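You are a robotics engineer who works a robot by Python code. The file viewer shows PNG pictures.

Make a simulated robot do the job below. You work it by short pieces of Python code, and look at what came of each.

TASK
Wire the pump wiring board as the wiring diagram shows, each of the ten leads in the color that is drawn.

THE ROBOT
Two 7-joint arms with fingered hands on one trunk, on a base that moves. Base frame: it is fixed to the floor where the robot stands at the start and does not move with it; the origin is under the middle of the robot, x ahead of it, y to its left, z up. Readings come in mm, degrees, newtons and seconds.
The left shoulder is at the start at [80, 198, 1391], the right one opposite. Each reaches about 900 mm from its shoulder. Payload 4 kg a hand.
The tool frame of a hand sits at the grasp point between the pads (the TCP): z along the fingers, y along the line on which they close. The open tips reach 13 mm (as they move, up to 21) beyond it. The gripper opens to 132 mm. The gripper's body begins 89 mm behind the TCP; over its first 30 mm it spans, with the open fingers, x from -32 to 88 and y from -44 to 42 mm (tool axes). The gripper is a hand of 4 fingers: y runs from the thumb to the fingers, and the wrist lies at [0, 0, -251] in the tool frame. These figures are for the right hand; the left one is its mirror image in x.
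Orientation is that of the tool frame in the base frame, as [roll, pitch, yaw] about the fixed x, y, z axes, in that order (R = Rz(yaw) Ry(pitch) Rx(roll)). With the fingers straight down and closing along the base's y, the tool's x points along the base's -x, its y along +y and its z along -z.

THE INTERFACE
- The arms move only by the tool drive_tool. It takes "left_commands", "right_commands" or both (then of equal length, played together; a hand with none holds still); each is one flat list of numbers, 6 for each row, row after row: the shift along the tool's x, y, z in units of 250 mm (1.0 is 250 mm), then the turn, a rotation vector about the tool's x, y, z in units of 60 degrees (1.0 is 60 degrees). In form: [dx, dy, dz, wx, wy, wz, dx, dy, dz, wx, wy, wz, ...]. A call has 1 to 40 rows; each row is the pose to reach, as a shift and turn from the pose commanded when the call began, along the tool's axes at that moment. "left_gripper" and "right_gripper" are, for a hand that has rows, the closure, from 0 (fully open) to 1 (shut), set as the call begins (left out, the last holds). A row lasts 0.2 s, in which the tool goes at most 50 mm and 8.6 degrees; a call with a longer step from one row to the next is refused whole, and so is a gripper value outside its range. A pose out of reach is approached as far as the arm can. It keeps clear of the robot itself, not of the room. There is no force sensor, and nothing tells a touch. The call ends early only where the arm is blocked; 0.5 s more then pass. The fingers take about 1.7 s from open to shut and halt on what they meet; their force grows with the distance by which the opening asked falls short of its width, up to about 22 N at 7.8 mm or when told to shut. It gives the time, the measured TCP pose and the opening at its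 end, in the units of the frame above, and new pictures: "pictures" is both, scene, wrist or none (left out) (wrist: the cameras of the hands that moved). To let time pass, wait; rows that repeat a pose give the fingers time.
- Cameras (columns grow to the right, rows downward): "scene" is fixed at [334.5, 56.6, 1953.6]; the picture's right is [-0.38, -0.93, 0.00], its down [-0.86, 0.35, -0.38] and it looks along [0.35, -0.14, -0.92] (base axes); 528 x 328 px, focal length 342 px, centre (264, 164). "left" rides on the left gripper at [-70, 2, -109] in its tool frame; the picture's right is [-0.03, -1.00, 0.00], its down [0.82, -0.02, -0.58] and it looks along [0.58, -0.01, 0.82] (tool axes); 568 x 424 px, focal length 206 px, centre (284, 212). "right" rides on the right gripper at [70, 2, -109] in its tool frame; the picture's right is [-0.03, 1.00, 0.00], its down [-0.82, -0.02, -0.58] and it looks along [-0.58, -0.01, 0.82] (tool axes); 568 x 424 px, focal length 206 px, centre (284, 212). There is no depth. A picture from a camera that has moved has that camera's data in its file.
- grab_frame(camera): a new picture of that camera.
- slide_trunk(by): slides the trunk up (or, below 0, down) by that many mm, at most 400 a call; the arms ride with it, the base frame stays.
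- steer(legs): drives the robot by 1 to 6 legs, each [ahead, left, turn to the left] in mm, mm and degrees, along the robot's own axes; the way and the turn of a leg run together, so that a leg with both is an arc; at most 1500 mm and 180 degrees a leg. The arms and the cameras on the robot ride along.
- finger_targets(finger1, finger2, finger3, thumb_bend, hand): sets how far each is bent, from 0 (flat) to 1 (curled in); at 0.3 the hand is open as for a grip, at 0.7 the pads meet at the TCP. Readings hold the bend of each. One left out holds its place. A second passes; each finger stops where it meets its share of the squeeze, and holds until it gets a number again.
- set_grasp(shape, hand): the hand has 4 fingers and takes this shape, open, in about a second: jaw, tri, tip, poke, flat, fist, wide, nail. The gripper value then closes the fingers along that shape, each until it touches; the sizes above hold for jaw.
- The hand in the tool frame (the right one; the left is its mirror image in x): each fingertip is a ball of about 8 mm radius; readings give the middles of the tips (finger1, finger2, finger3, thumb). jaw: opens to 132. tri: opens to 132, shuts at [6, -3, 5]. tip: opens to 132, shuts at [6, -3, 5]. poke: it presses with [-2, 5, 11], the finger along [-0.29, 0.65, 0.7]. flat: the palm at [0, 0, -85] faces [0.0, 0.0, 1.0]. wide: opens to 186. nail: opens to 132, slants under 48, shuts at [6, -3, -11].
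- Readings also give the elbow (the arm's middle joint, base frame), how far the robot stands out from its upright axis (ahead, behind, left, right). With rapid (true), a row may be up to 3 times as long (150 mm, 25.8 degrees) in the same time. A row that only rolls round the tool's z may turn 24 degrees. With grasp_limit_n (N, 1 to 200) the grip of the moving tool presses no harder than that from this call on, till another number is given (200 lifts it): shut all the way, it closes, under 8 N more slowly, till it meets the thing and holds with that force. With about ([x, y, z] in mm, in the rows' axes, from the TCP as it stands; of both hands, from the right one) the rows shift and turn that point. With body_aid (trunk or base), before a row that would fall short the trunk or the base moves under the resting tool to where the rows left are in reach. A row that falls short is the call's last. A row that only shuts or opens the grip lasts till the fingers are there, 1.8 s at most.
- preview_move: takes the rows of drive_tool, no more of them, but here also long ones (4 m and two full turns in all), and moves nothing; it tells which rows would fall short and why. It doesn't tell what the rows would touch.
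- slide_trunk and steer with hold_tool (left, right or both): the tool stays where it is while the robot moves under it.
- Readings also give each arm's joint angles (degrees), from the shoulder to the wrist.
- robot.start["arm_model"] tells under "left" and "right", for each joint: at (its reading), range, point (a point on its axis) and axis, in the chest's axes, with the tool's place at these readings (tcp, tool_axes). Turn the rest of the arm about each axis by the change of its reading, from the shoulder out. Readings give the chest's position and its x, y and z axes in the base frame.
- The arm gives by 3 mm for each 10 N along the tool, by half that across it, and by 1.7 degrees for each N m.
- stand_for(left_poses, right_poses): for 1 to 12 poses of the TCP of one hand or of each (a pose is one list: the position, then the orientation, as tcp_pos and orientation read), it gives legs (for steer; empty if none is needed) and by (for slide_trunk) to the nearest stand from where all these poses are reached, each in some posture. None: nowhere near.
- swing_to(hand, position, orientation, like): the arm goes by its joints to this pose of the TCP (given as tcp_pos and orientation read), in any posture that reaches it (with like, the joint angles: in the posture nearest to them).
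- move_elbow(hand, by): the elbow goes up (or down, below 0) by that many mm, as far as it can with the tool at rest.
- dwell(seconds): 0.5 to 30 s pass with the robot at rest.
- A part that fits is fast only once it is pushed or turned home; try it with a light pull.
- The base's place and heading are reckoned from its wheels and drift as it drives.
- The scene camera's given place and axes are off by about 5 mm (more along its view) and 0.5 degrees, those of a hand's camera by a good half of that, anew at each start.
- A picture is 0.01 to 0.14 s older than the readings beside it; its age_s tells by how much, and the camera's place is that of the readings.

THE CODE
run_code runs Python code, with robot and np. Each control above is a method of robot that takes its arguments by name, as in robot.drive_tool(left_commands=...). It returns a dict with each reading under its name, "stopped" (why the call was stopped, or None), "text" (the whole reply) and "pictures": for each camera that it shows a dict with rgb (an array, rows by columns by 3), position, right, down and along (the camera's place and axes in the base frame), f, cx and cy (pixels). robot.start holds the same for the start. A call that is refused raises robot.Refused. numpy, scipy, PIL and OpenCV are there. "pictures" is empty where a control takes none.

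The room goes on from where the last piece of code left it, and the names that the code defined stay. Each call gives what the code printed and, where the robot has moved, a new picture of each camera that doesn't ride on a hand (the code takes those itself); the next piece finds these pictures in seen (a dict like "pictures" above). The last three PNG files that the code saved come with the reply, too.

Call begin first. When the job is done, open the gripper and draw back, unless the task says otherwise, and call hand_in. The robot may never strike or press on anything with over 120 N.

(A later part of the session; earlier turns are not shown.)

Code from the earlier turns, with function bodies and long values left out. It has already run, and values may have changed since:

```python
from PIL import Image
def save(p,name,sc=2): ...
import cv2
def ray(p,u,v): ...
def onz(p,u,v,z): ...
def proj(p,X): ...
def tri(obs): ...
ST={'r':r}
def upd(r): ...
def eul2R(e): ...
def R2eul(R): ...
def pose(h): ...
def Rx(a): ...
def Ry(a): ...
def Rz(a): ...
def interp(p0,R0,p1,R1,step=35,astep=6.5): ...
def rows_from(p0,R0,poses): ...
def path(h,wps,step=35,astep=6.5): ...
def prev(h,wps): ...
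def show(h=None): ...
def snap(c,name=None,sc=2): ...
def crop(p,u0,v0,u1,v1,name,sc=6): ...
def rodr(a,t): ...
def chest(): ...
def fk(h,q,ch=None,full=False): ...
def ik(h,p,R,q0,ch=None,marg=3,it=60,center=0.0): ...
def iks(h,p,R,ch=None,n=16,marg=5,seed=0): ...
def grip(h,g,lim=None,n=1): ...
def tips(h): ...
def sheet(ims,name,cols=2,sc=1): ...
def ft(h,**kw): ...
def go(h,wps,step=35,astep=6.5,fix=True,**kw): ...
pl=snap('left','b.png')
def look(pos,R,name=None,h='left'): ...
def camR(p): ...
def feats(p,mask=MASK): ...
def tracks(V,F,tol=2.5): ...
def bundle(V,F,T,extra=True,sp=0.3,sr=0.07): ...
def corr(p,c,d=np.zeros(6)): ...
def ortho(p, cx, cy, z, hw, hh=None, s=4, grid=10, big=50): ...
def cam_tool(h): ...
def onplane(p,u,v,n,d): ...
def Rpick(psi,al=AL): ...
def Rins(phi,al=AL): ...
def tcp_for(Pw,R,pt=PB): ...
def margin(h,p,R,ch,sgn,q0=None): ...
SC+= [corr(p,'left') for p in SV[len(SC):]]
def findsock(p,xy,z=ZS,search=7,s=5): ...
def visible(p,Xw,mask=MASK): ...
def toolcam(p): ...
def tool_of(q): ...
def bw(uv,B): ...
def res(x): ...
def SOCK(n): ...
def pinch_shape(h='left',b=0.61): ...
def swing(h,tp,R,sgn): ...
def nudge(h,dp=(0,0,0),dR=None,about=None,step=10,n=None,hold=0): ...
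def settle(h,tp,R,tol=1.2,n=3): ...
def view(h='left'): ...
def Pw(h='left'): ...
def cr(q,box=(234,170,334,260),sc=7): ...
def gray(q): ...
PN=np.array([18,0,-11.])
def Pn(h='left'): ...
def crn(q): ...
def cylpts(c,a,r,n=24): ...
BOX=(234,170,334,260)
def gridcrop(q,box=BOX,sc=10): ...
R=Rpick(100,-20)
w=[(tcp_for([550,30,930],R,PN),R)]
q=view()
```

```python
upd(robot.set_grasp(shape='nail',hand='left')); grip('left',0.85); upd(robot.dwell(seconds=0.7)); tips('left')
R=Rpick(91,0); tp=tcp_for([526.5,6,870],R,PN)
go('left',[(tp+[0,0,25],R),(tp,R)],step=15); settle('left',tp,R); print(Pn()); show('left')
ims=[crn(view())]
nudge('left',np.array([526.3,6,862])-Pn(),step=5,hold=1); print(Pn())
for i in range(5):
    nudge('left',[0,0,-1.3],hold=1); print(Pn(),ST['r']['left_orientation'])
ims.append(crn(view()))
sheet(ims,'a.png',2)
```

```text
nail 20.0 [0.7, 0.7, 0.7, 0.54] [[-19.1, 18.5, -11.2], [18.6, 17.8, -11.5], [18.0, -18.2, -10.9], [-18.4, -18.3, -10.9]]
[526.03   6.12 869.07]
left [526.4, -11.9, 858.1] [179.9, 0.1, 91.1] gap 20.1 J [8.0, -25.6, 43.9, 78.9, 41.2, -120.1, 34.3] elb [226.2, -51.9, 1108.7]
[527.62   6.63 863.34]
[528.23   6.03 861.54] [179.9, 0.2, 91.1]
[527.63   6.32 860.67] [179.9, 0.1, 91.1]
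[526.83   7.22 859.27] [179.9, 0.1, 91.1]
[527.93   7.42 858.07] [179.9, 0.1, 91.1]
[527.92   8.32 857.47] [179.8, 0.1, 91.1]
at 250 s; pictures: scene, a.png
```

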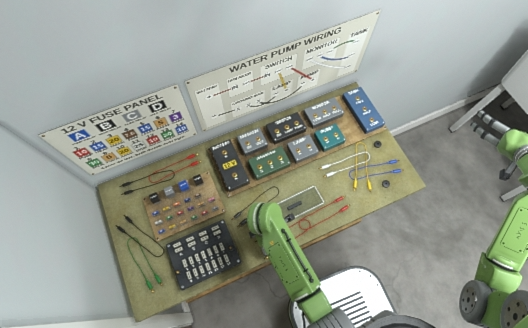

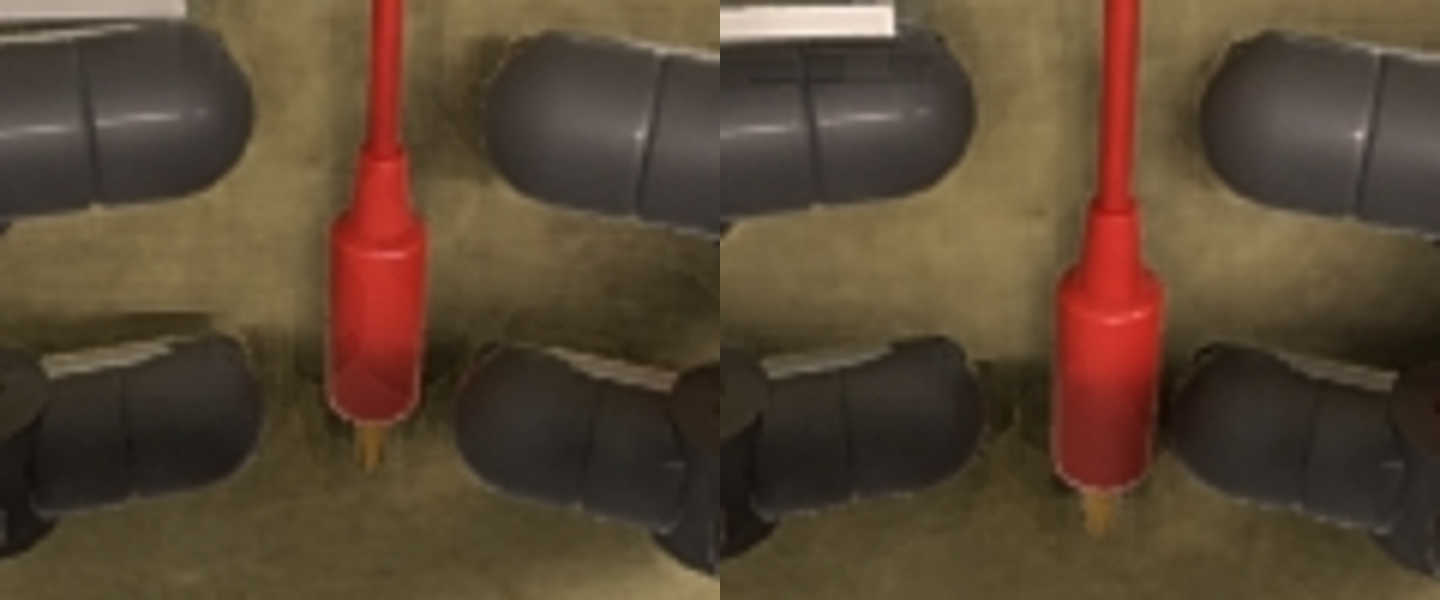

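```python
nudge('left',[-2,1.5,0],hold=1); print(Pn())
for i in range(2):
    nudge('left',[0,0,-1.0],hold=1); print(Pn(),ST['r']['left_orientation'])
ims=[crn(view())]
grip('left',0.96,5); tips('left'); print(Pn())
ims.append(crn(view()))
nudge('left',[0,0,14],step=7,hold=1); tips('left'); print(Pn())
q=view(); ims.append(crn(q))
for i in range(3):
    upd(robot.dwell(seconds=4)); tips('left')
    q=view(); ims.append(crn(q))
sheet(ims,'a.png',3,0.75)
```

```text
[526.78   8.84 858.44]
[526.96   8.94 858.34] [179.7, 0.2, 90.9]
[527.18   8.92 857.97] [179.8, 0.1, 90.9]
nail 9.8 [0.73, 0.73, 0.73, 0.59] [[-18.1, 12.2, -11.4], [17.8, 12.4, -11.2], [18.7, -12.5, -11.2], [-17.4, -10.6, -11.3]]
[526.58   8.64 857.74]
nail 7.8 [0.76, 0.73, 0.73, 0.89] [[-17.7, 7.1, -13.8], [17.7, 11.2, -11.6], [17.8, -11.9, -12.5], [-18.3, -9.2, -11.9]]
[525.97   9.94 868.24]
nail 7.8 [0.76, 0.73, 0.73, 0.89] [[-17.7, 7.1, -13.8], [17.7, 11.2, -11.6], [17.8, -11.9, -12.5], [-18.3, -9.2, -11.9]]
nail 7.8 [0.76, 0.73, 0.73, 0.89] [[-17.7, 7.1, -13.8], [17.7, 11.2, -11.6], [17.8, -11.9, -12.5], [-18.3, -9.2, -11.9]]
nail 7.8 [0.76, 0.73, 0.73, 0.89] [[-17.7, 7.1, -13.8], [17.7, 11.2, -11.6], [17.8, -11.9, -12.5], [-18.3, -9.2, -11.9]]
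at 266 s; pictures: scene, a.png
```

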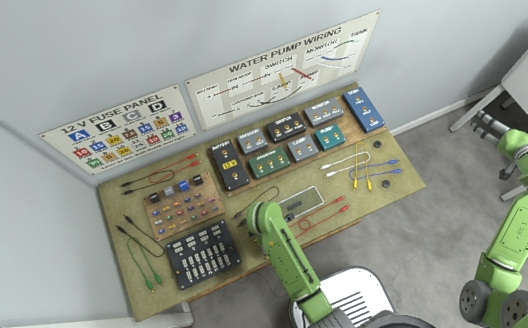

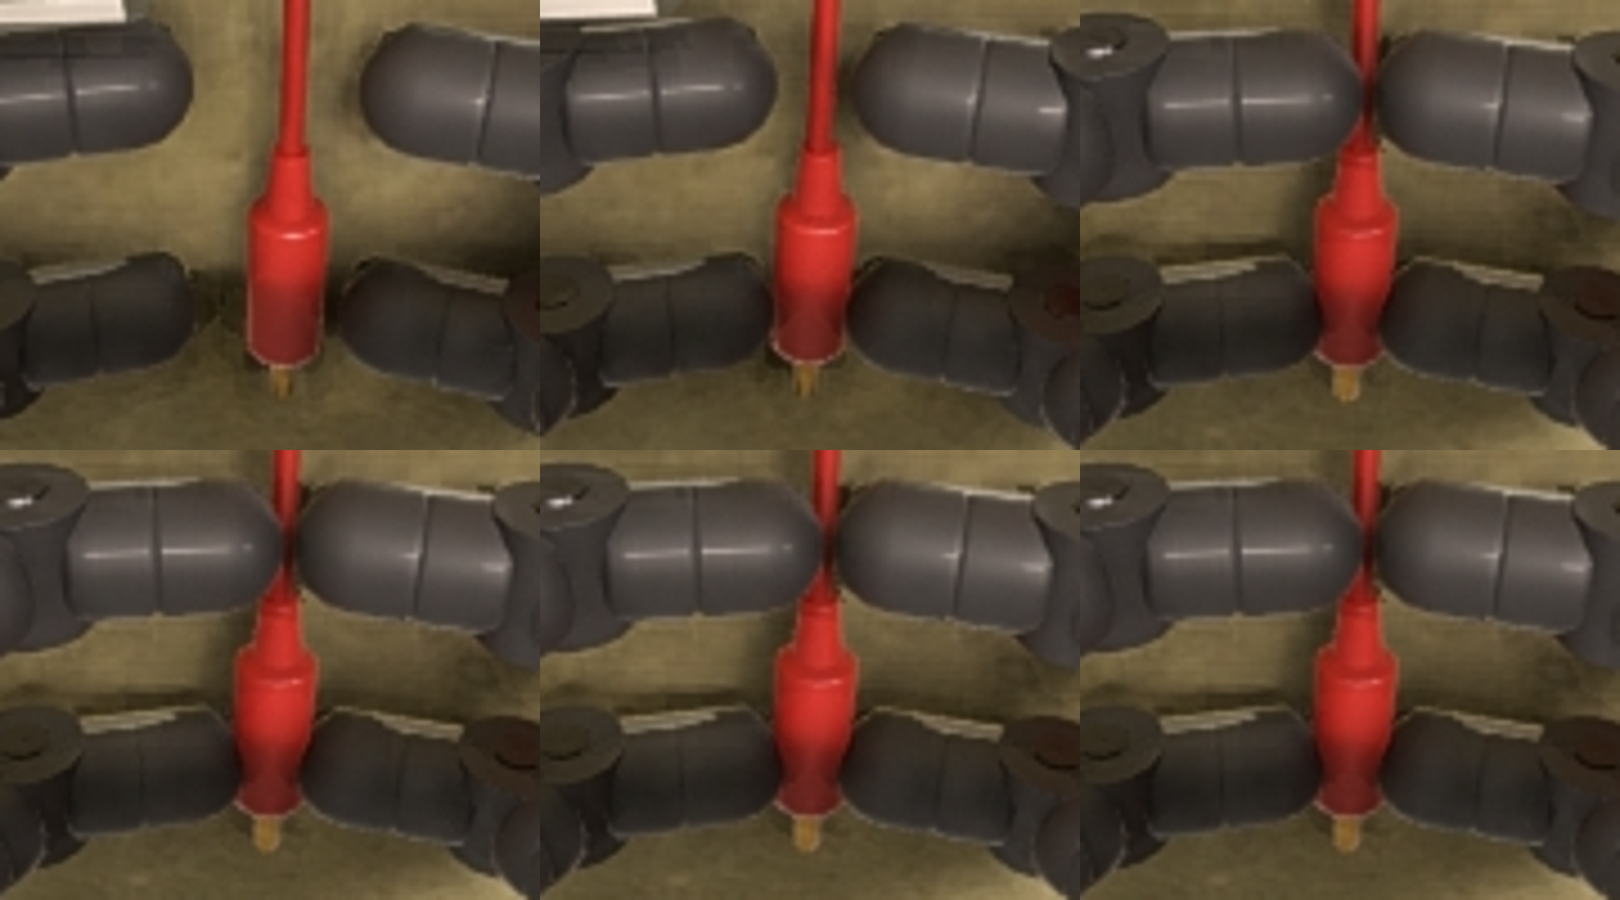

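```python
nudge('left',[0,14,0],step=7); nudge('left',[0,0,-12.5],step=5,hold=2); print(Pn())
grip('left',0.85); upd(robot.dwell(seconds=0.5)); tips('left')
nudge('left',[0,0,35],step=10)
upd(robot.drive_tool(left_commands=[0.]*6,grasp_limit_n=200))
pinch_shape(b=0.66)
R=Rpick(91); tp=tcp_for([526,18,873],R)
go('left',[(tp+[0,0,15],R),(tp,R)],step=15); settle('left',tp,R); print(Pw())
q=view(); crop(q,204,150,364,270,'a.png',6); Image.fromarray(ortho(q,526,15,855,50,25,9)).save('b.png')
```

```text
[526.15  22.68 857.03]
nail 19.5 [0.72, 0.72, 0.72, 0.55] [[-17.6, 14.6, -13.3], [17.4, 14.9, -13.0], [17.9, -13.4, -13.4], [-18.2, -14.5, -12.7]]
fingers 5.9 [0.73, 0.66, 0.66, 0.59] [[-18.2, 10.1, -10.7], [18.2, 14.2, 4.9], [17.9, -13.5, 5.4], [-17.7, -10.9, -11.2]]
[525.96  17.69 872.62]
at 280 s; pictures: scene, a.png, b.png
```

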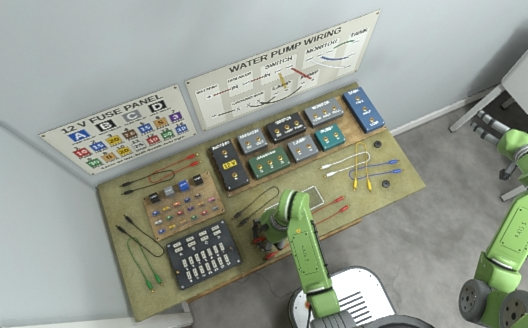

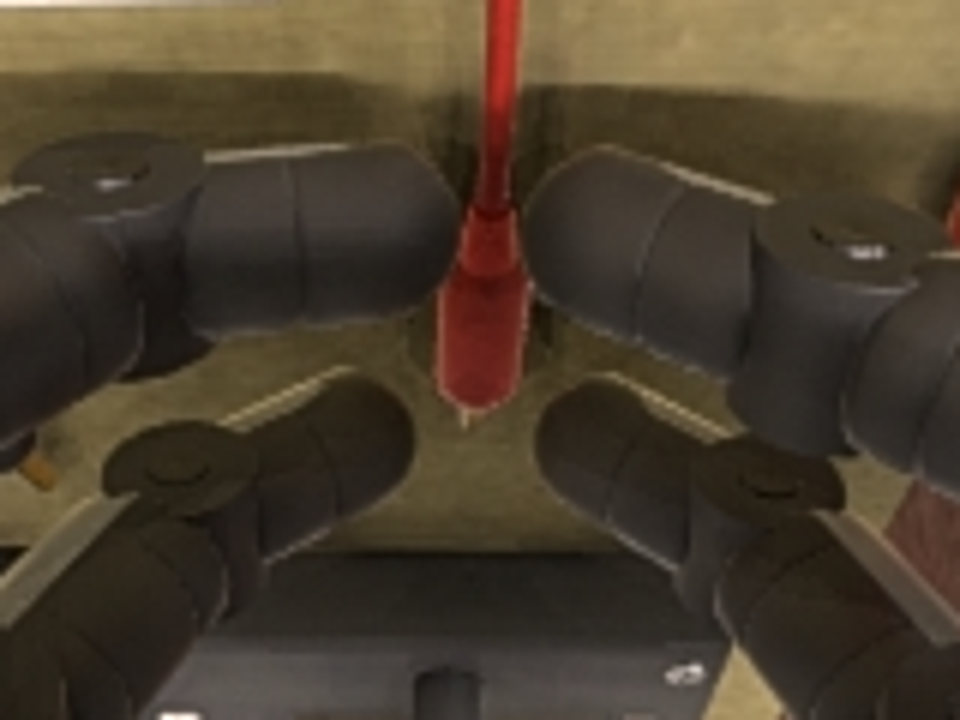

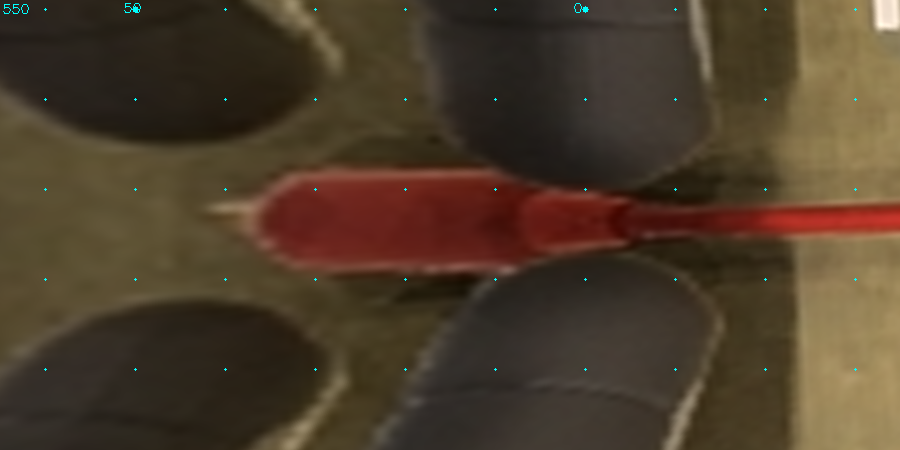

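```python
nudge('left',np.array([525.5,15,861])-Pw(),step=5,hold=1); print(Pw())
for i in range(5):
    nudge('left',[0,0,-1.1],hold=1); print(Pw(),ST['r']['left_orientation'])
upd(robot.drive_tool(left_commands=[0.]*6,grasp_limit_n=6))
ims=[crn(view())]
for i in range(3):
    ft('left',finger2=0.72,finger3=0.72); tips('left'); print(Pw())
ims.append(crn(view()))
nudge('left',[0,0,14],step=7,hold=1); tips('left'); print(Pw())
q=view(); ims.append(crn(q))
for i in range(1):
    upd(robot.dwell(seconds=4)); tips('left')
    q=view(); ims.append(crn(q))
sheet(ims,'a.png',2,0.75)
```

```text
[524.16  15.39 860.35]
[524.56  15.79 859.75] [-179.9, -20.2, 91.0]
[525.07  15.79 859.75] [-180.0, -20.2, 91.0]
[524.67  15.59 860.12] [180.0, -20.4, 91.0]
[527.06  14.09 861.32] [179.8, -20.4, 91.1]
[524.15  15.99 857.29] [179.9, -20.3, 91.1]
fingers 6.0 [0.73, 0.68, 0.68, 0.59] [[-18.2, 10.1, -10.7], [17.6, 12.1, 4.0], [18.3, -12.4, 3.9], [-17.7, -10.9, -11.2]]
[527.5   14.69 857.99]
fingers 5.9 [0.73, 0.68, 0.68, 0.9] [[-18.2, 10.1, -10.7], [17.6, 12.1, 4.0], [18.2, -11.8, 4.4], [-17.7, -10.9, -11.2]]
[527.5   14.59 858.09]
fingers 5.9 [0.73, 0.68, 0.68, 0.9] [[-18.2, 10.1, -10.7], [17.6, 12.1, 4.0], [18.2, -11.8, 4.4], [-17.7, -10.9, -11.2]]
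[527.5   14.59 858.09]
fingers 5.9 [0.73, 0.69, 0.68, 0.91] [[-18.2, 10.1, -10.7], [17.8, 9.7, 3.6], [18.2, -11.8, 4.4], [-17.7, -10.9, -11.2]]
[523.38  13.8  868.42]
fingers 6.0 [0.73, 0.69, 0.68, 0.9] [[-18.2, 10.1, -10.7], [17.8, 9.7, 3.6], [18.2, -11.8, 4.4], [-17.7, -10.9, -11.2]]
at 293 s; pictures: scene, a.png
```

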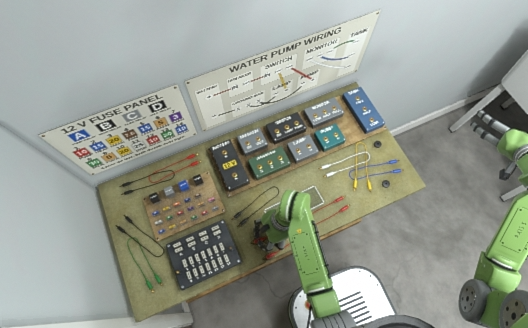

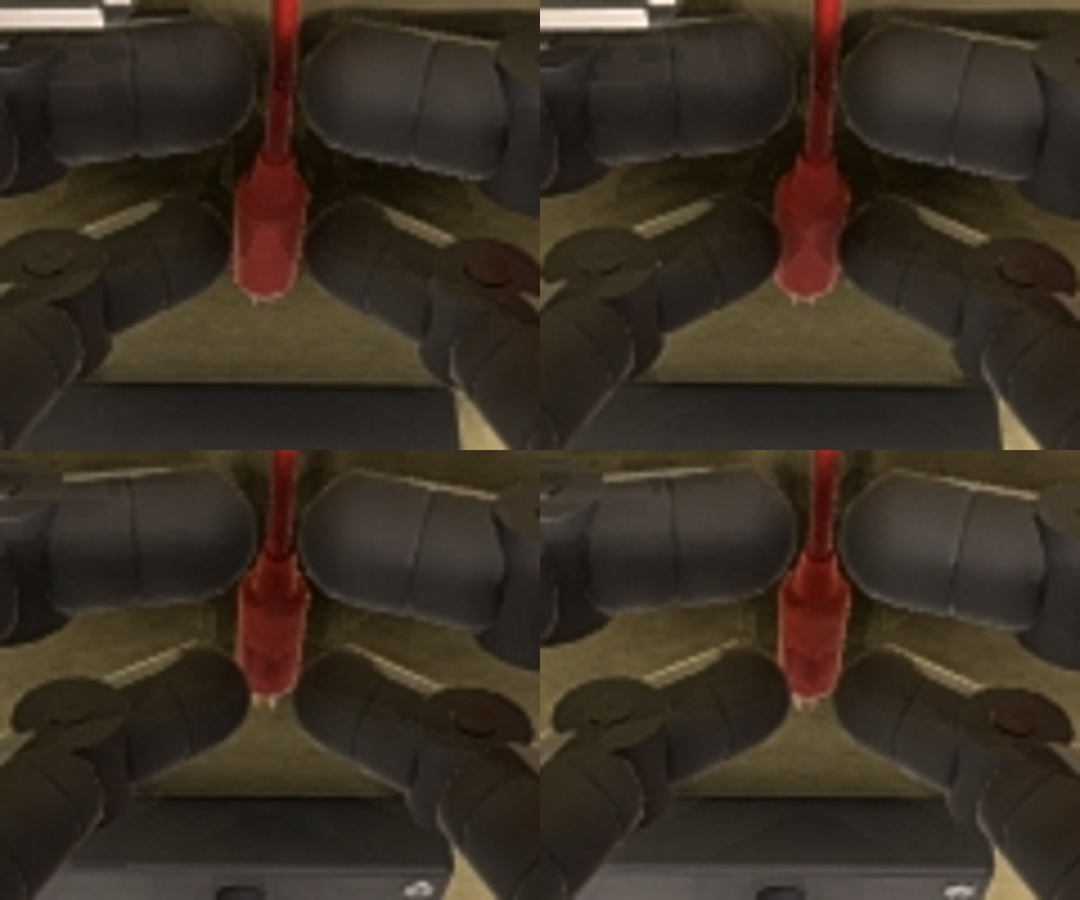

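```python
nudge('left',[0,0,25],step=10)
upd(robot.drive_tool(left_commands=[0.]*6,grasp_limit_n=200))
upd(robot.set_grasp(shape='nail',hand='left')); grip('left',0.85); upd(robot.dwell(seconds=0.7)); tips('left')
R=Rpick(91,0); tp=tcp_for([525.5,15,870],R,PN)
go('left',[(tp+[0,0,20],R),(tp,R)],step=15); settle('left',tp,R); print(Pn())
ims=[crn(view())]
nudge('left',np.array([525.5,14,855.3])-Pn(),step=4,hold=2); print(Pn())
grip('left',0.95,5); tips('left'); print(Pn())
ims.append(crn(view()))
nudge('left',[0,0,10],step=5,hold=1); tips('left'); print(Pn())
ims.append(crn(view()))
for lim,g in [(10,0.95),(15,0.97),(25,1.0)]:
    grip('left',g,lim); upd(robot.dwell(seconds=2)); tips('left'); ims.append(crn(view()))
sheet(ims,'a.png',3,0.75)
```

```text
nail 19.1 [0.7, 0.7, 0.7, 0.53] [[-18.4, 18.3, -11.5], [18.1, 17.2, -10.8], [17.5, -17.1, -10.7], [-17.9, -19.0, -11.6]]
[525.6  14.9 869.5]
[524.98  14.3  858.3 ]
nail 13.0 [0.73, 0.72, 0.72, 0.57] [[-18.0, 13.0, -11.7], [17.3, 12.9, -11.4], [17.5, -13.2, -11.6], [-17.6, -13.0, -12.0]]
[524.94  14.06 857.86]
nail 6.7 [0.73, 0.72, 0.72, 0.58] [[-18.0, 11.6, -10.3], [17.7, 12.5, -9.7], [18.2, -12.1, -9.9], [-18.6, -10.7, -11.4]]
[525.16  14.06 866.86]
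nail 7.2 [0.73, 0.73, 0.73, 0.58] [[-18.0, 11.6, -10.3], [17.3, 12.1, -11.6], [18.5, -10.8, -11.9], [-18.6, -10.7, -11.4]]
nail 4.7 [0.73, 0.73, 0.73, 0.59] [[-18.0, 10.2, -11.1], [18.1, 11.2, -10.2], [18.3, -10.9, -10.4], [-18.2, -11.3, -10.8]]
nail 0.0 [0.77, 0.73, 0.74, 0.87] [[-17.7, 3.9, -11.8], [17.6, 10.6, -10.0], [17.5, -9.4, -10.4], [-17.7, -6.0, -12.0]]
at 313 s; pictures: scene, a.png
```

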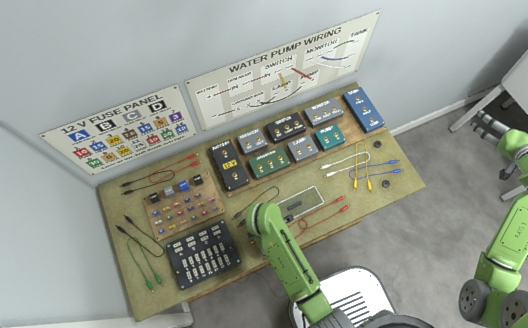

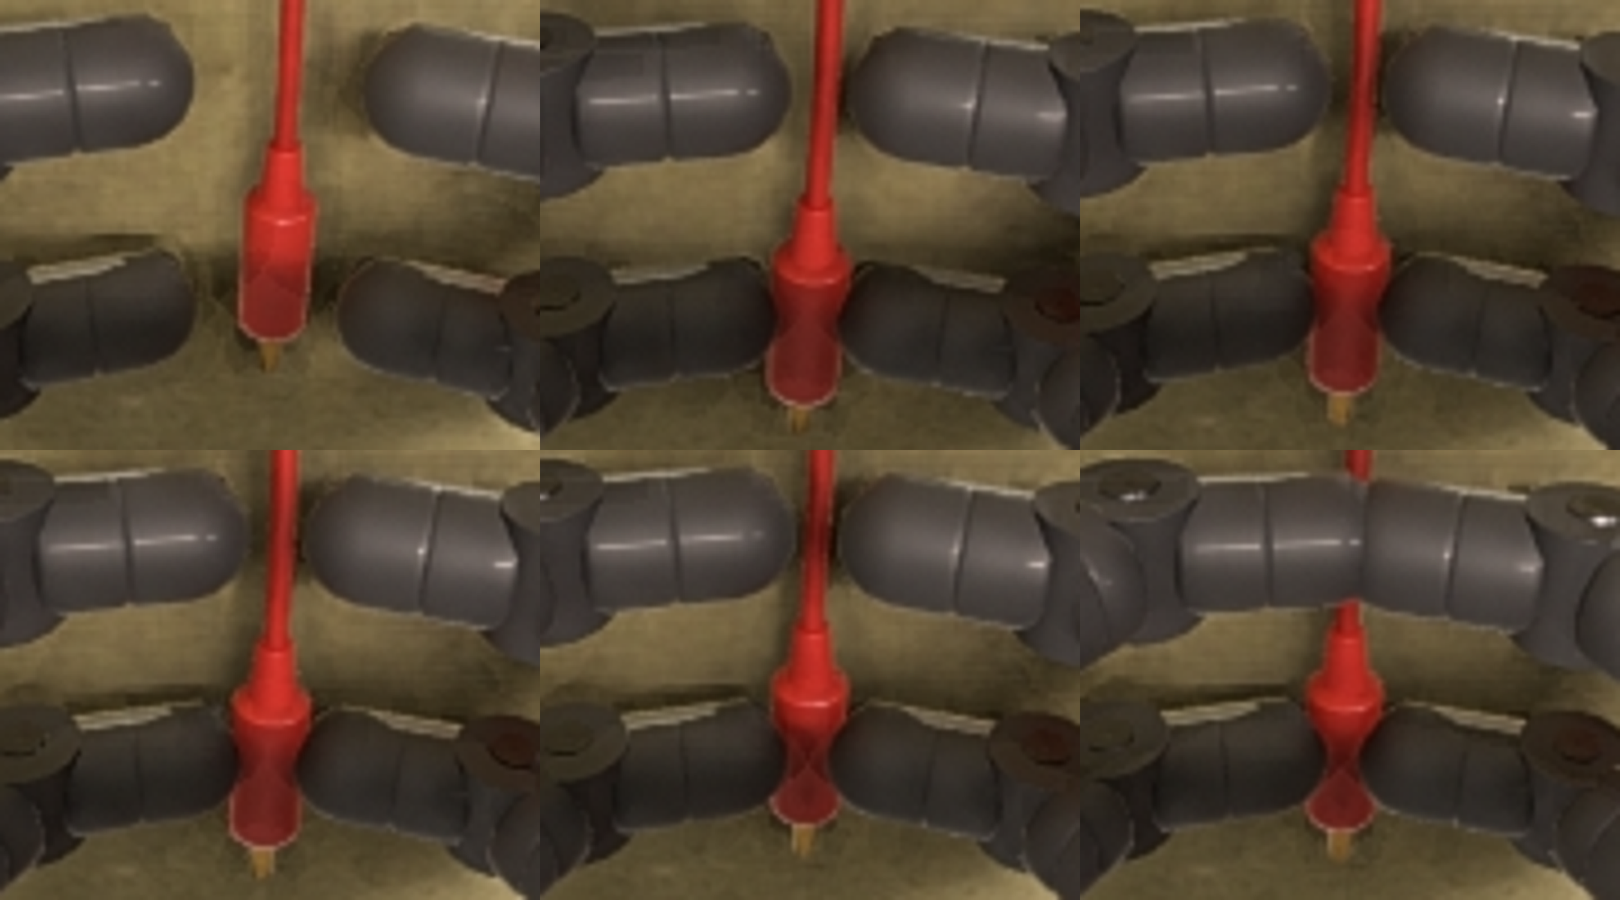

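```python
ims=[crn(view())]
nudge('left',[0,0,14],step=7,hold=1); upd(robot.dwell(seconds=6)); tips('left'); qh=view(); ims.append(crn(qh))
Image.fromarray(gridcrop(qh,(244,190,324,280),11)).save('b.png')
nudge('left',[0,0,-20],step=5,hold=2); print(Pn()); ims.append(crn(view()))
grip('left',0.85,200); upd(robot.dwell(seconds=0.5)); tips('left')
nudge('left',[0,0,60],step=10); ims.append(crn(view()))
sheet(ims,'a.png',2,0.75)
```

```text
nail 0.0 [0.77, 0.73, 0.74, 0.87] [[-17.7, 3.9, -11.8], [17.6, 10.6, -10.0], [17.5, -9.4, -10.4], [-17.7, -6.0, -12.0]]
[526.56  15.34 861.99]
nail 18.3 [0.7, 0.69, 0.69, 0.53] [[-17.8, 17.1, -11.4], [17.3, 17.7, -9.7], [17.9, -18.5, -10.8], [-18.2, -18.0, -11.4]]
at 324 s; pictures: scene, b.png, a.png
```

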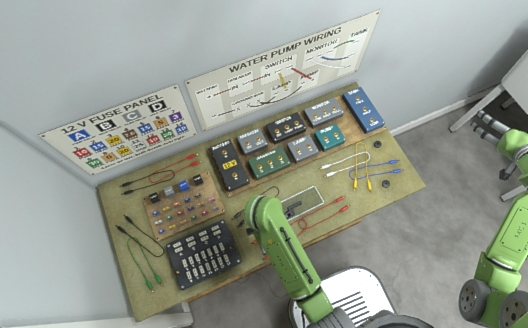

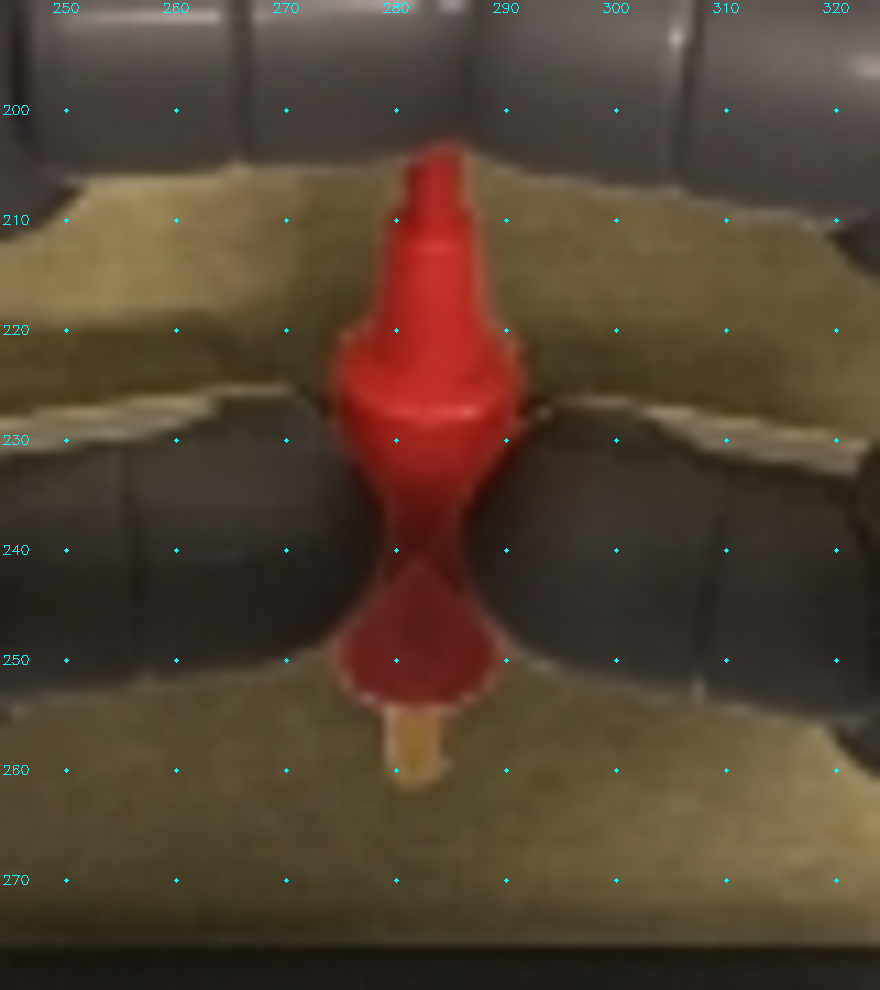

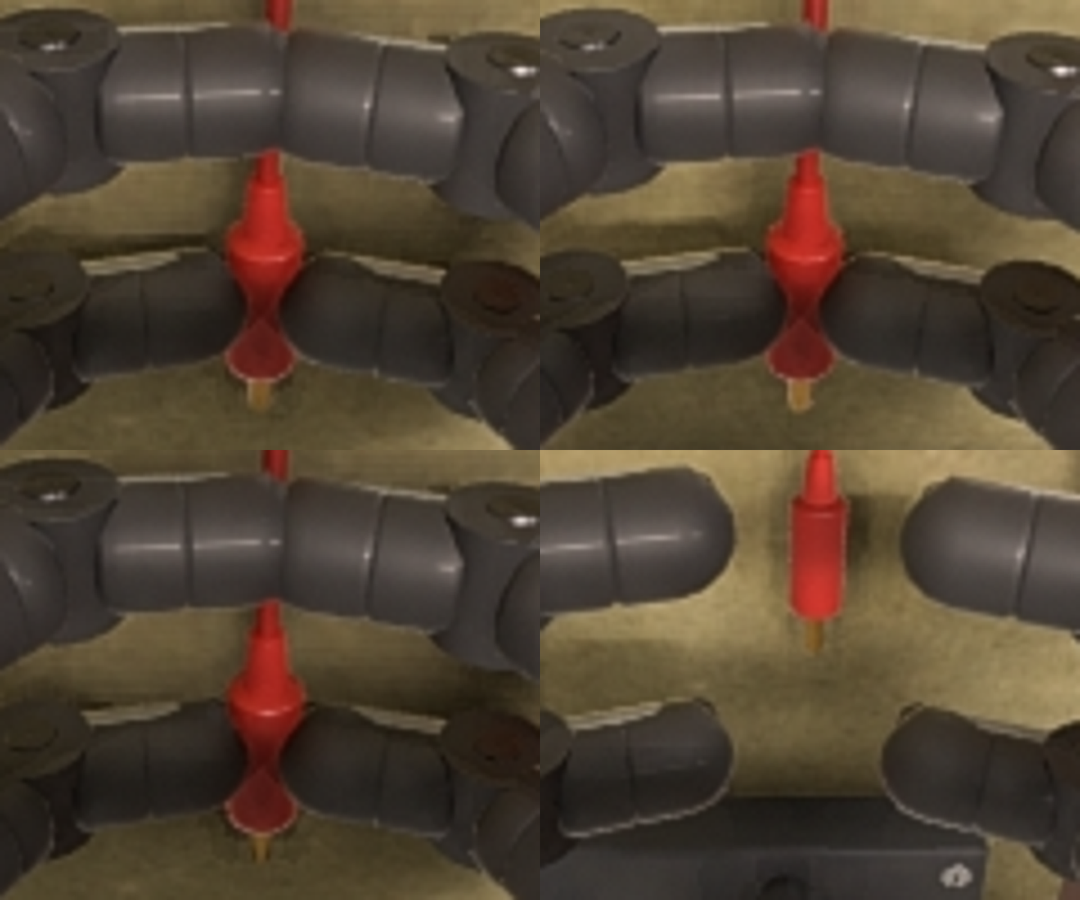

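```python
PG=np.array([18,0,-6.])
def postures(Pw_,R,ch,h='left'):
    tp=tcp_for(Pw_,R,PG); out=[]
    rs=np.random.RandomState(1)
    for i in range(30):
        q0=[0,rs.uniform(-30,50),rs.uniform(-10,80),rs.uniform(20,110),rs.uniform(-160,160),rs.uniform(20,70)*(-1)**i,rs.uniform(-160,160)]
        q,e=ik(h,tp,R,q0,ch,8,it=40)
        if e<1:
            _,_,pts,axs=fk(h,q,ch,True); out.append((np.round(q).astype(int).tolist(),'J4',np.round(pts[3]).tolist(),'pitch',round(np.degrees(np.arcsin(-axs[4][2]))),'J6z',round(axs[5][2],2)))
    out.sort(key=lambda o:(o[0][5]>0,o[4])); 
    sel=[]
    for o in out:
        if not sel or (o[0][5]>0)!=(sel[-1][0][5]>0) or o[4]-sel[-1][4]>12: sel.append(o)
    return sel
for cz in [1400,1300]:
  ch=(np.array([130,-254,cz]),np.eye(3))
  for nm in ['BIN','G1']:
    for phi in [0,20]:
        print(cz,nm,phi)
        for o in postures(SOCK(nm)+[0,0,18],Rins(phi,2),ch): print('   ',o)
```

```text
1400 BIN 0
    ([-2, 5, 30, 25, -5, 32, 79], 'J4', [349.0, -60.0, 1116.0], 'pitch', -30, 'J6z', np.float64(0.19))
1400 BIN 20
    ([-13, 16, 28, 10, -116, -53, -114], 'J4', [391.0, -99.0, 1143.0], 'pitch', -36, 'J6z', np.float64(-0.34))
    ([-13, 15, 29, 10, 36, 53, 38], 'J4', [391.0, -99.0, 1143.0], 'pitch', -36, 'J6z', np.float64(0.7))
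1400 G1 0
    ([-3, -23, 47, 38, 0, 30, 75], 'J4', [246.0, -59.0, 1107.0], 'pitch', -27, 'J6z', np.float64(0.24))
1400 G1 20
    ([-18, -16, 60, 10, -110, -57, -116], 'J4', [300.0, -87.0, 1143.0], 'pitch', -36, 'J6z', np.float64(-0.37))
    ([-18, -8, 21, 55, -99, -49, -137], 'J4', [257.0, -72.0, 1079.0], 'pitch', -21, 'J6z', np.float64(-0.62))
    ([-18, -16, 58, 14, 41, 56, 32], 'J4', [295.0, -85.0, 1137.0], 'pitch', -34, 'J6z', np.float64(0.75))
    ([-18, -8, 22, 55, 55, 49, 17], 'J4', [257.0, -72.0, 1079.0], 'pitch', -21, 'J6z', np.float64(0.84))
1300 BIN 0
    ([-2, -8, 37, 55, -156, -5, -111], 'J4', [297.0, -59.0, 1004.0], 'pitch', -6, 'J6z', np.float64(-0.3))
    ([-2, -14, 54, 38, 7, 12, 78], 'J4', [305.0, -59.0, 1033.0], 'pitch', -12, 'J6z', np.float64(0.2))
1300 BIN 20
    ([-13, -7, 66, 10, -105, -44, -136], 'J4', [346.0, -89.0, 1077.0], 'pitch', -21, 'J6z', np.float64(-0.6))
    ([-13, 1, 27, 56, -85, -39, -162], 'J4', [319.0, -82.0, 1002.0], 'pitch', -6, 'J6z', np.float64(-0.81))
    ([-13, -7, 66, 10, 53, 44, 22], 'J4', [347.0, -89.0, 1078.0], 'pitch', -21, 'J6z', np.float64(0.82))
    ([-13, -1, 32, 51, 73, 39, 0], 'J4', [321.0, -83.0, 1008.0], 'pitch', -7, 'J6z', np.float64(0.88))
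1300 G1 0
    ([-4, -38, 62, 54, -156, -11, -108], 'J4', [208.0, -56.0, 1029.0], 'pitch', -11, 'J6z', np.float64(-0.25))
    ([-3, -6, -5, 103, -40, -6, 133], 'J4', [194.0, -55.0, 961.0], 'pitch', 2, 'J6z', np.float64(-0.58))
    ([-3, -40, 68, 49, 14, 14, 70], 'J4', [211.0, -56.0, 1039.0], 'pitch', -13, 'J6z', np.float64(0.31))
    ([-3, -10, 2, 99, 134, 6, -47], 'J4', [194.0, -55.0, 963.0], 'pitch', 1, 'J6z', np.float64(0.61))
1300 G1 20
    ([-18, -36, 81, 24, -98, -48, -139], 'J4', [254.0, -71.0, 1073.0], 'pitch', -20, 'J6z', np.float64(-0.64))
    ([-18, -26, 49, 60, -84, -45, -159], 'J4', [231.0, -64.0, 1009.0], 'pitch', -7, 'J6z', np.float64(-0.79))
    ([-18, -36, 84, 20, 55, 49, 18], 'J4', [257.0, -72.0, 1079.0], 'pitch', -21, 'J6z', np.float64(0.84))
    ([-18, -27, 52, 57, 71, 45, -1], 'J4', [232.0, -64.0, 1013.0], 'pitch', -8, 'J6z', np.float64(0.88))
at 324 s; pictures: none, as the robot has not moved
```

```python
R1=Rpick(180,-35); R2=Rins(0,2)
w=[(tcp_for([560,0,980],Rpick(130,-15),PG),Rpick(130,-15)),(tcp_for([680,-56,1030],R1,PG),R1),(tcp_for([780,-58,1000],R2,PG),R2)]
t=prev('left',w); print(t)
if 'every row' in t: go('left',w); show('left')
print(ST['r']['chest position'])
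Rr=np.stack([[0,0,1.],[0,0,0],[0.3,1,-0.25]],1); z=Rr[:,2]/np.linalg.norm(Rr[:,2]); x=np.array([0,0,-1.]); x-=z*(x@z); x/=np.linalg.norm(x); Rr=np.stack([x,np.cross(z,x),z],1)
print(iks('right',[560,-380,990],Rr))
```

```text
every row is in reach
left fingertips at the last pose, as now bent (base frame): [[776.0, -39.0, 1035.0], [776.0, -38.0, 999.0], [775.0, -74.0, 999.0], [776.0, -74.0, 1035.0]]
STOPPED: stopped in row 25 (right hand): the arm was blocked (arm near the robot's body); the commanded pose is now the measured one
.3, 154.4, 89.1, 63.1]
right_elbow: [151.4, -403.9, 1104.8]
left joints allow a turn about the tool's z of: [360.0, -80.0]
trunk travel left (down, up): [-811.0, 29.0]
robot x, y, heading: [124.8, -254.2, -0.3]
stands out: [655.0, 275.0, 275.0, 525.0]
chest position: [126.8, -252.0, 1401.8]
chest axes: [[1.0, -0.0047, -0.0007], [0.0047, 1.0, 0.0002], [0.0007, -0.0002, 1.0]]
stopped in row 25 (right hand): the arm was blocked (arm near the robot's body); the commanded pose is now the measured one
left [780.1, -56.6, 1016.6] [179.1, 84.1, 179.3] gap 18.3 J [-0.3, -18.0, 29.6, 77.2, -7.4, -5.6, 100.1] elb [225.2, -55.8, 1085.3]
[126.8, -252.0, 1401.8]
[array([  29.7 ,    1.95,   -8.38,  100.39, -150.38,  130.69,  -46.62]), array([  29.69,   -3.66,    2.8 ,   94.31,  124.29, -130.49, -132.34])]
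at 330 s; pictures: scene
```

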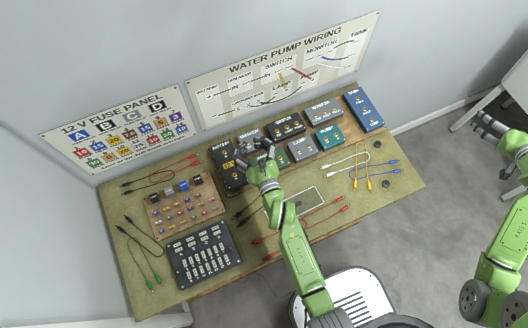

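```python
p,R=pose('right')
w=[(p+[70,40,10],R)]
print(prev('right',w)); go('right',w); show('right')
z=np.array([0.25,1,-0.45]); z/=np.linalg.norm(z); x=np.array([0,0,-1.]); x-=z*(x@z); x/=np.linalg.norm(x); Rr=np.stack([x,np.cross(z,x),z],1)
print(iks('right',[640,-400,1000],Rr))
z=np.array([0.6,1,-0.3]); z/=np.linalg.norm(z); x=np.array([0,0,-1.]); x-=z*(x@z); x/=np.linalg.norm(x); Rr2=np.stack([x,np.cross(z,x),z],1)
print(iks('right',[640,-400,1000],Rr2))
print(prev('right',[([640,-400,1020],Rr2)]))
```

```text
every row is in reach
right fingertips at the last pose, as now bent (base frame): [[626.0, -597.0, 1126.0], [641.0, -609.0, 1156.0], [549.0, -725.0, 1156.0], [533.0, -712.0, 1126.0]]
pose err [ 3.8 -1.8 -2.4] 0.2 []
right [586.8, -659.2, 1143.0] [-179.7, 55.9, 141.6] gap 131.7 J [19.8, -31.0, 42.9, 121.7, 135.6, 95.2, 74.8] elb [190.3, -445.2, 1104.2]
[array([  24.61,    7.68,   10.56,   81.05,  115.  , -130.26, -128.51]), array([  24.61,   -6.69,   43.29,   56.26, -158.01,  126.11,  -46.28])]
[array([  27.23,   -0.31,    2.04,   94.21, -138.68,  106.85,  -27.4 ]), array([  27.21,   -1.99,    5.43,   92.24,  109.24, -106.75, -139.72])]
right hand would fall short: row 1, 2, 3, 4 (row 1: joint 5 at its end (1 is at the shoulder); short by 13.0 mm and 4.0 degrees; another posture of the arm reaches the last pose; with body_aid the robot looks for a place from which the rows are in reach)
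right fingertips at the last pose, as now bent (base frame): [[574.0, -360.0, 1003.0], [579.0, -353.0, 1038.0], [706.0, -429.0, 1038.0], [701.0, -436.0, 1003.0]]
at 331 s; pictures: scene
```

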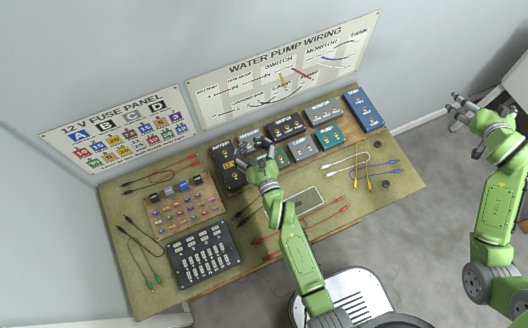

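```python
qs=iks('right',[620,-480,1130],Rr2); print(qs)
try:
    upd(robot.swing_to(hand='right',position=[620,-480,1130],orientation=R2eul(Rr2).tolist(),like=[float(v) for v in [q for q in qs if q[5]>0][0]])); show('right')
    w=[([600,-370,1010],Rr2)]; t=prev('right',w); print(t)
    if 'every row' in t: go('right',w)
    w=[(tcp_for([790,-58,960],R2,PG),R2)]; t=prev('left',w); print(t)
    if 'every row' in t: go('left',w)
    show()
    qr=view('right'); Image.fromarray(np.asarray(qr['rgb'])[::-1,::-1]).resize((1704,1272),Image.LANCZOS).save('a.png')
except robot.Refused as e: print(e)
```

```text
[array([  39.57,    5.41,    7.94,  105.03, -146.98,  131.79,  -22.08]), array([  39.57,   -2.42,   23.05,   95.76,  128.53, -131.25, -108.1 ])]
right [620.7, -480.0, 1130.8] [-179.7, 75.5, -120.5] gap 131.8 J [39.5, -11.4, 40.4, 84.8, -147.2, 130.4, -25.9] elb [267.0, -499.2, 1103.5]
every row is in reach
right fingertips at the last pose, as now bent (base frame): [[536.0, -331.0, 991.0], [541.0, -324.0, 1026.0], [668.0, -400.0, 1025.0], [663.0, -408.0, 991.0]]
every row is in reach
left fingertips at the last pose, as now bent (base frame): [[786.0, -40.0, 997.0], [786.0, -39.0, 961.0], [785.0, -75.0, 961.0], [786.0, -75.0, 997.0]]
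left [798.6, -57.8, 979.1] [177.8, 87.8, 177.8] gap 18.3 J [-0.5, -8.4, 18.3, 71.9, 5.0, 7.1, 81.5] elb [248.4, -53.7, 1069.1]
right [597.7, -372.6, 1010.4] [-179.7, 75.6, -120.9] gap 131.8 J [26.1, -27.5, 37.7, 84.5, -137.6, 104.5, -27.2] elb [193.1, -443.5, 1083.4]
at 340 s; pictures: scene, a.png
```

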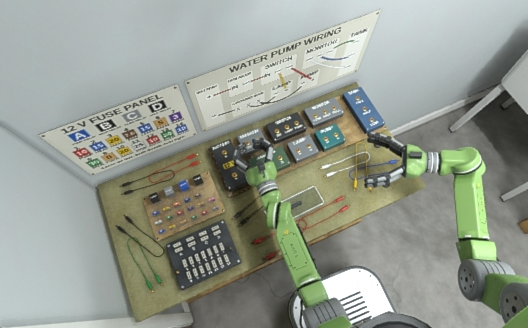

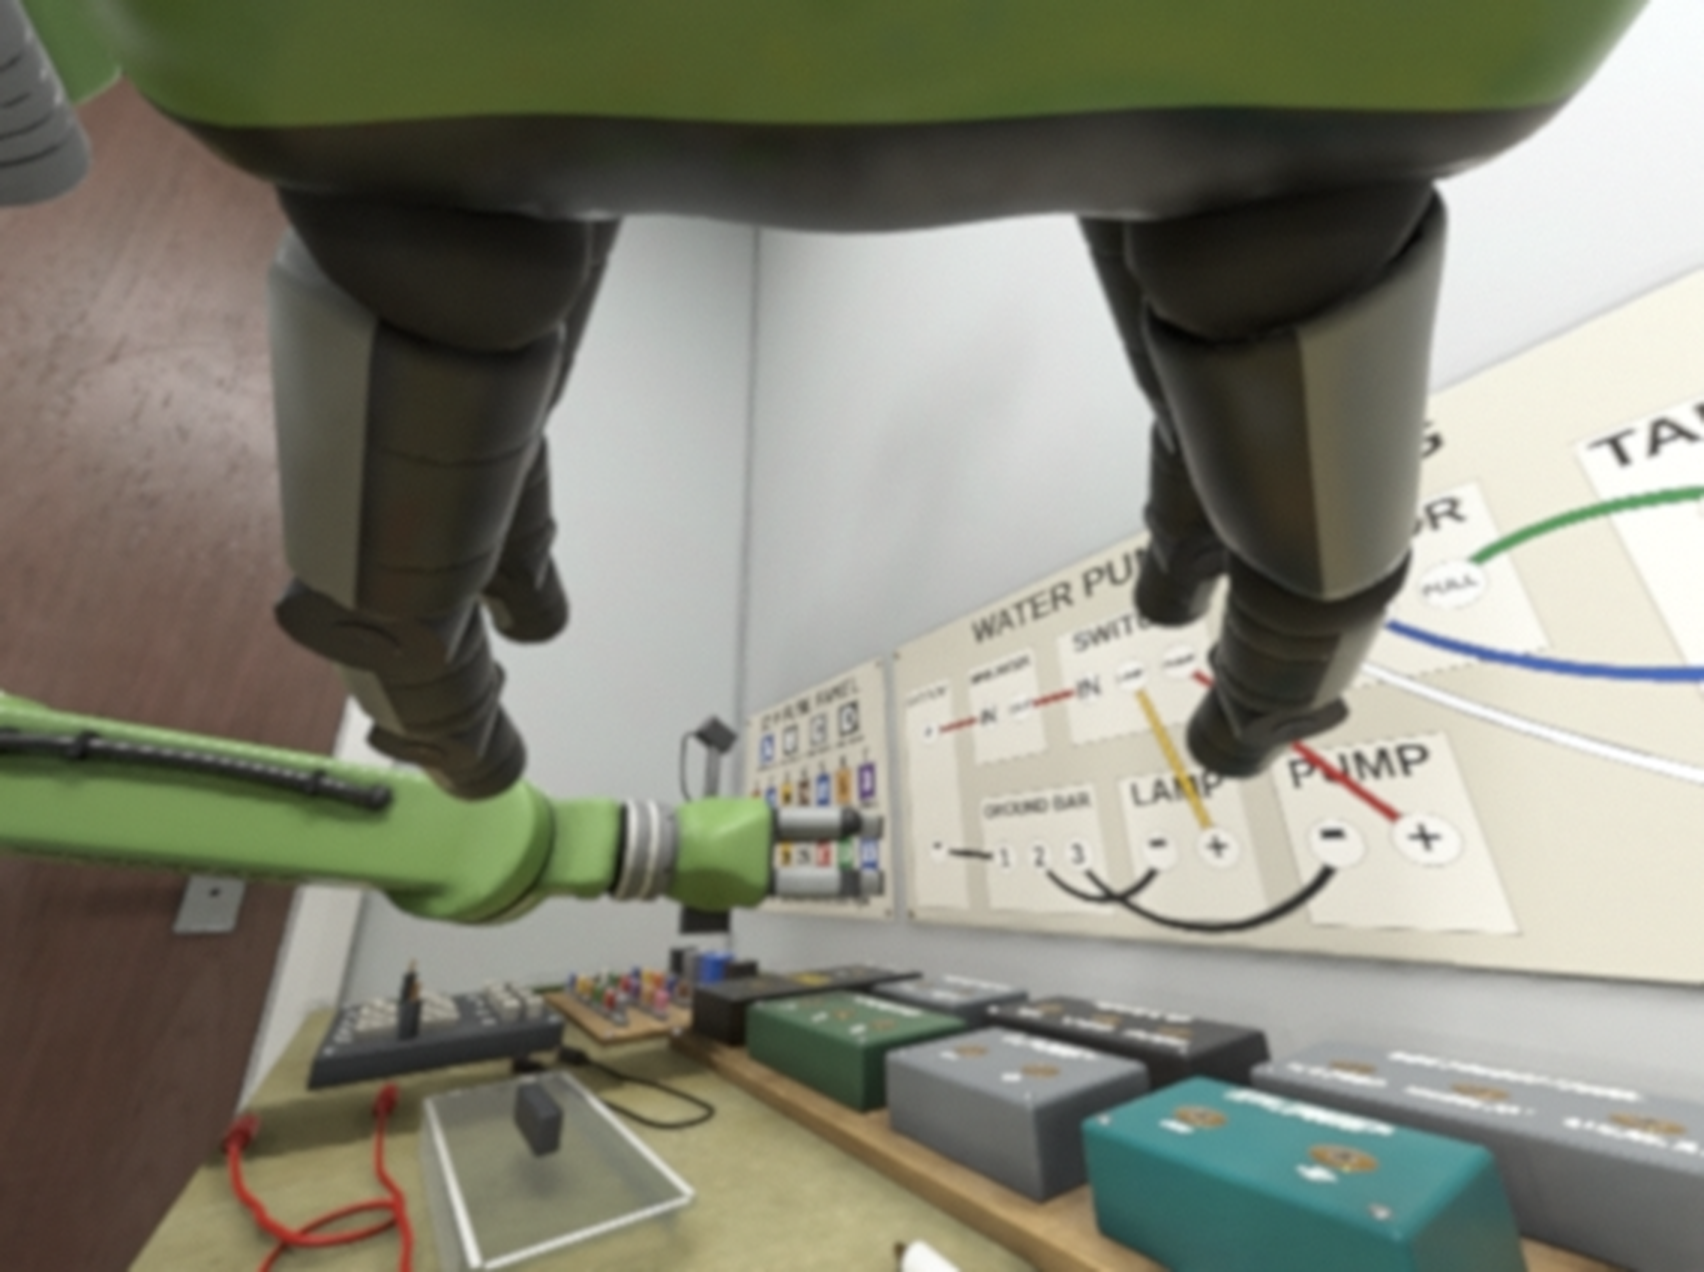

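```python
def side(p,o,ex,ey,x0,x1,y0,y1,s=4,grid=10,big=50):
    o,ex,ey=map(lambda a:np.array(a,float),(o,ex,ey))
    xs=x0+(np.arange(int((x1-x0)*s))+0.5)/s; ys=y1-(np.arange(int((y1-y0)*s))+0.5)/s
    Pn_=o+xs[None,:,None]*ex+ys[:,None,None]*ey
    uv=proj(p,Pn_)-0.5; uv[((Pn_-p['position'])@p['along'])<1]=-100
    im=cv2.remap(np.asarray(p['rgb']).astype(np.uint8),uv[...,0].astype(np.float32),uv[...,1].astype(np.float32),cv2.INTER_CUBIC)
    for x in np.arange(np.ceil(x0/grid)*grid,x1,grid):
        for y in np.arange(np.ceil(y0/grid)*grid,y1,grid):
            cv2.circle(im,(int((x-x0)*s),int((y1-y)*s)),1 if (x%big or y%big) else 3,(0,255,255),-1)
            if y%big==0 and x<x0+grid: cv2.putText(im,str(int(y)),(2,int((y1-y)*s)+4),0,0.45,(255,0,255),1)
        if x%big==0: cv2.putText(im,str(int(x)),(int((x-x0)*s)-12,12),0,0.45,(255,0,255),1)
    return im
Image.fromarray(side(qr,[0,-58,0],[1,0,0],[0,0,1],420,860,840,1100,3.6)).save('a.png')
def rr(u,v): return (qr,568-u/3,424-v/3)
pc=SC[8]
print('cover corner',tri([rr(690,1195),(pc,762/2,242/2)]),tri([rr(478,1266),(pc,787/2,353/2)]),tri([rr(424,1100),(pc,457/2,432/2)]))
print('handle',tri([rr(546,1120),(pc,660/2,321/2)]))
print('stud',tri([(SC[0],789/2,594/2),(SC[-1] if 0 else pl,513/2,336/2)]))
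print('relay',tri([(SC[0],822/2,170/2),(SC[1],738/2,440/2),(SC[2],338/2,457/2)]))
```

```text
cover corner (array([ 621.52, -222.59,  867.34]), [array([ 2.2, -1.6]), array([ 0.5, -2.3])]) (array([ 559.27, -226.7 ,  867.24]), [array([ 2.3, -0.9]), array([-0. , -1.6])]) (array([543.62, -42.64, 866.48]), [array([ 1. , -0.2]), array([-0.2, -1.2])])
handle (array([ 584.02, -157.23,  879.41]), [array([ 1.3, -0.5]), array([ 0. , -1.4])])
stud (array([523.69,  98.52, 898.92]), [array([-0.2,  0.5]), array([ 0.1, -0.4])])
relay (array([776.59, 127.36, 895.05]), [array([0.1, 0.4]), array([ 0. , -0.5]), array([-0.2,  0.2])])
at 340 s; pictures: a.png
```

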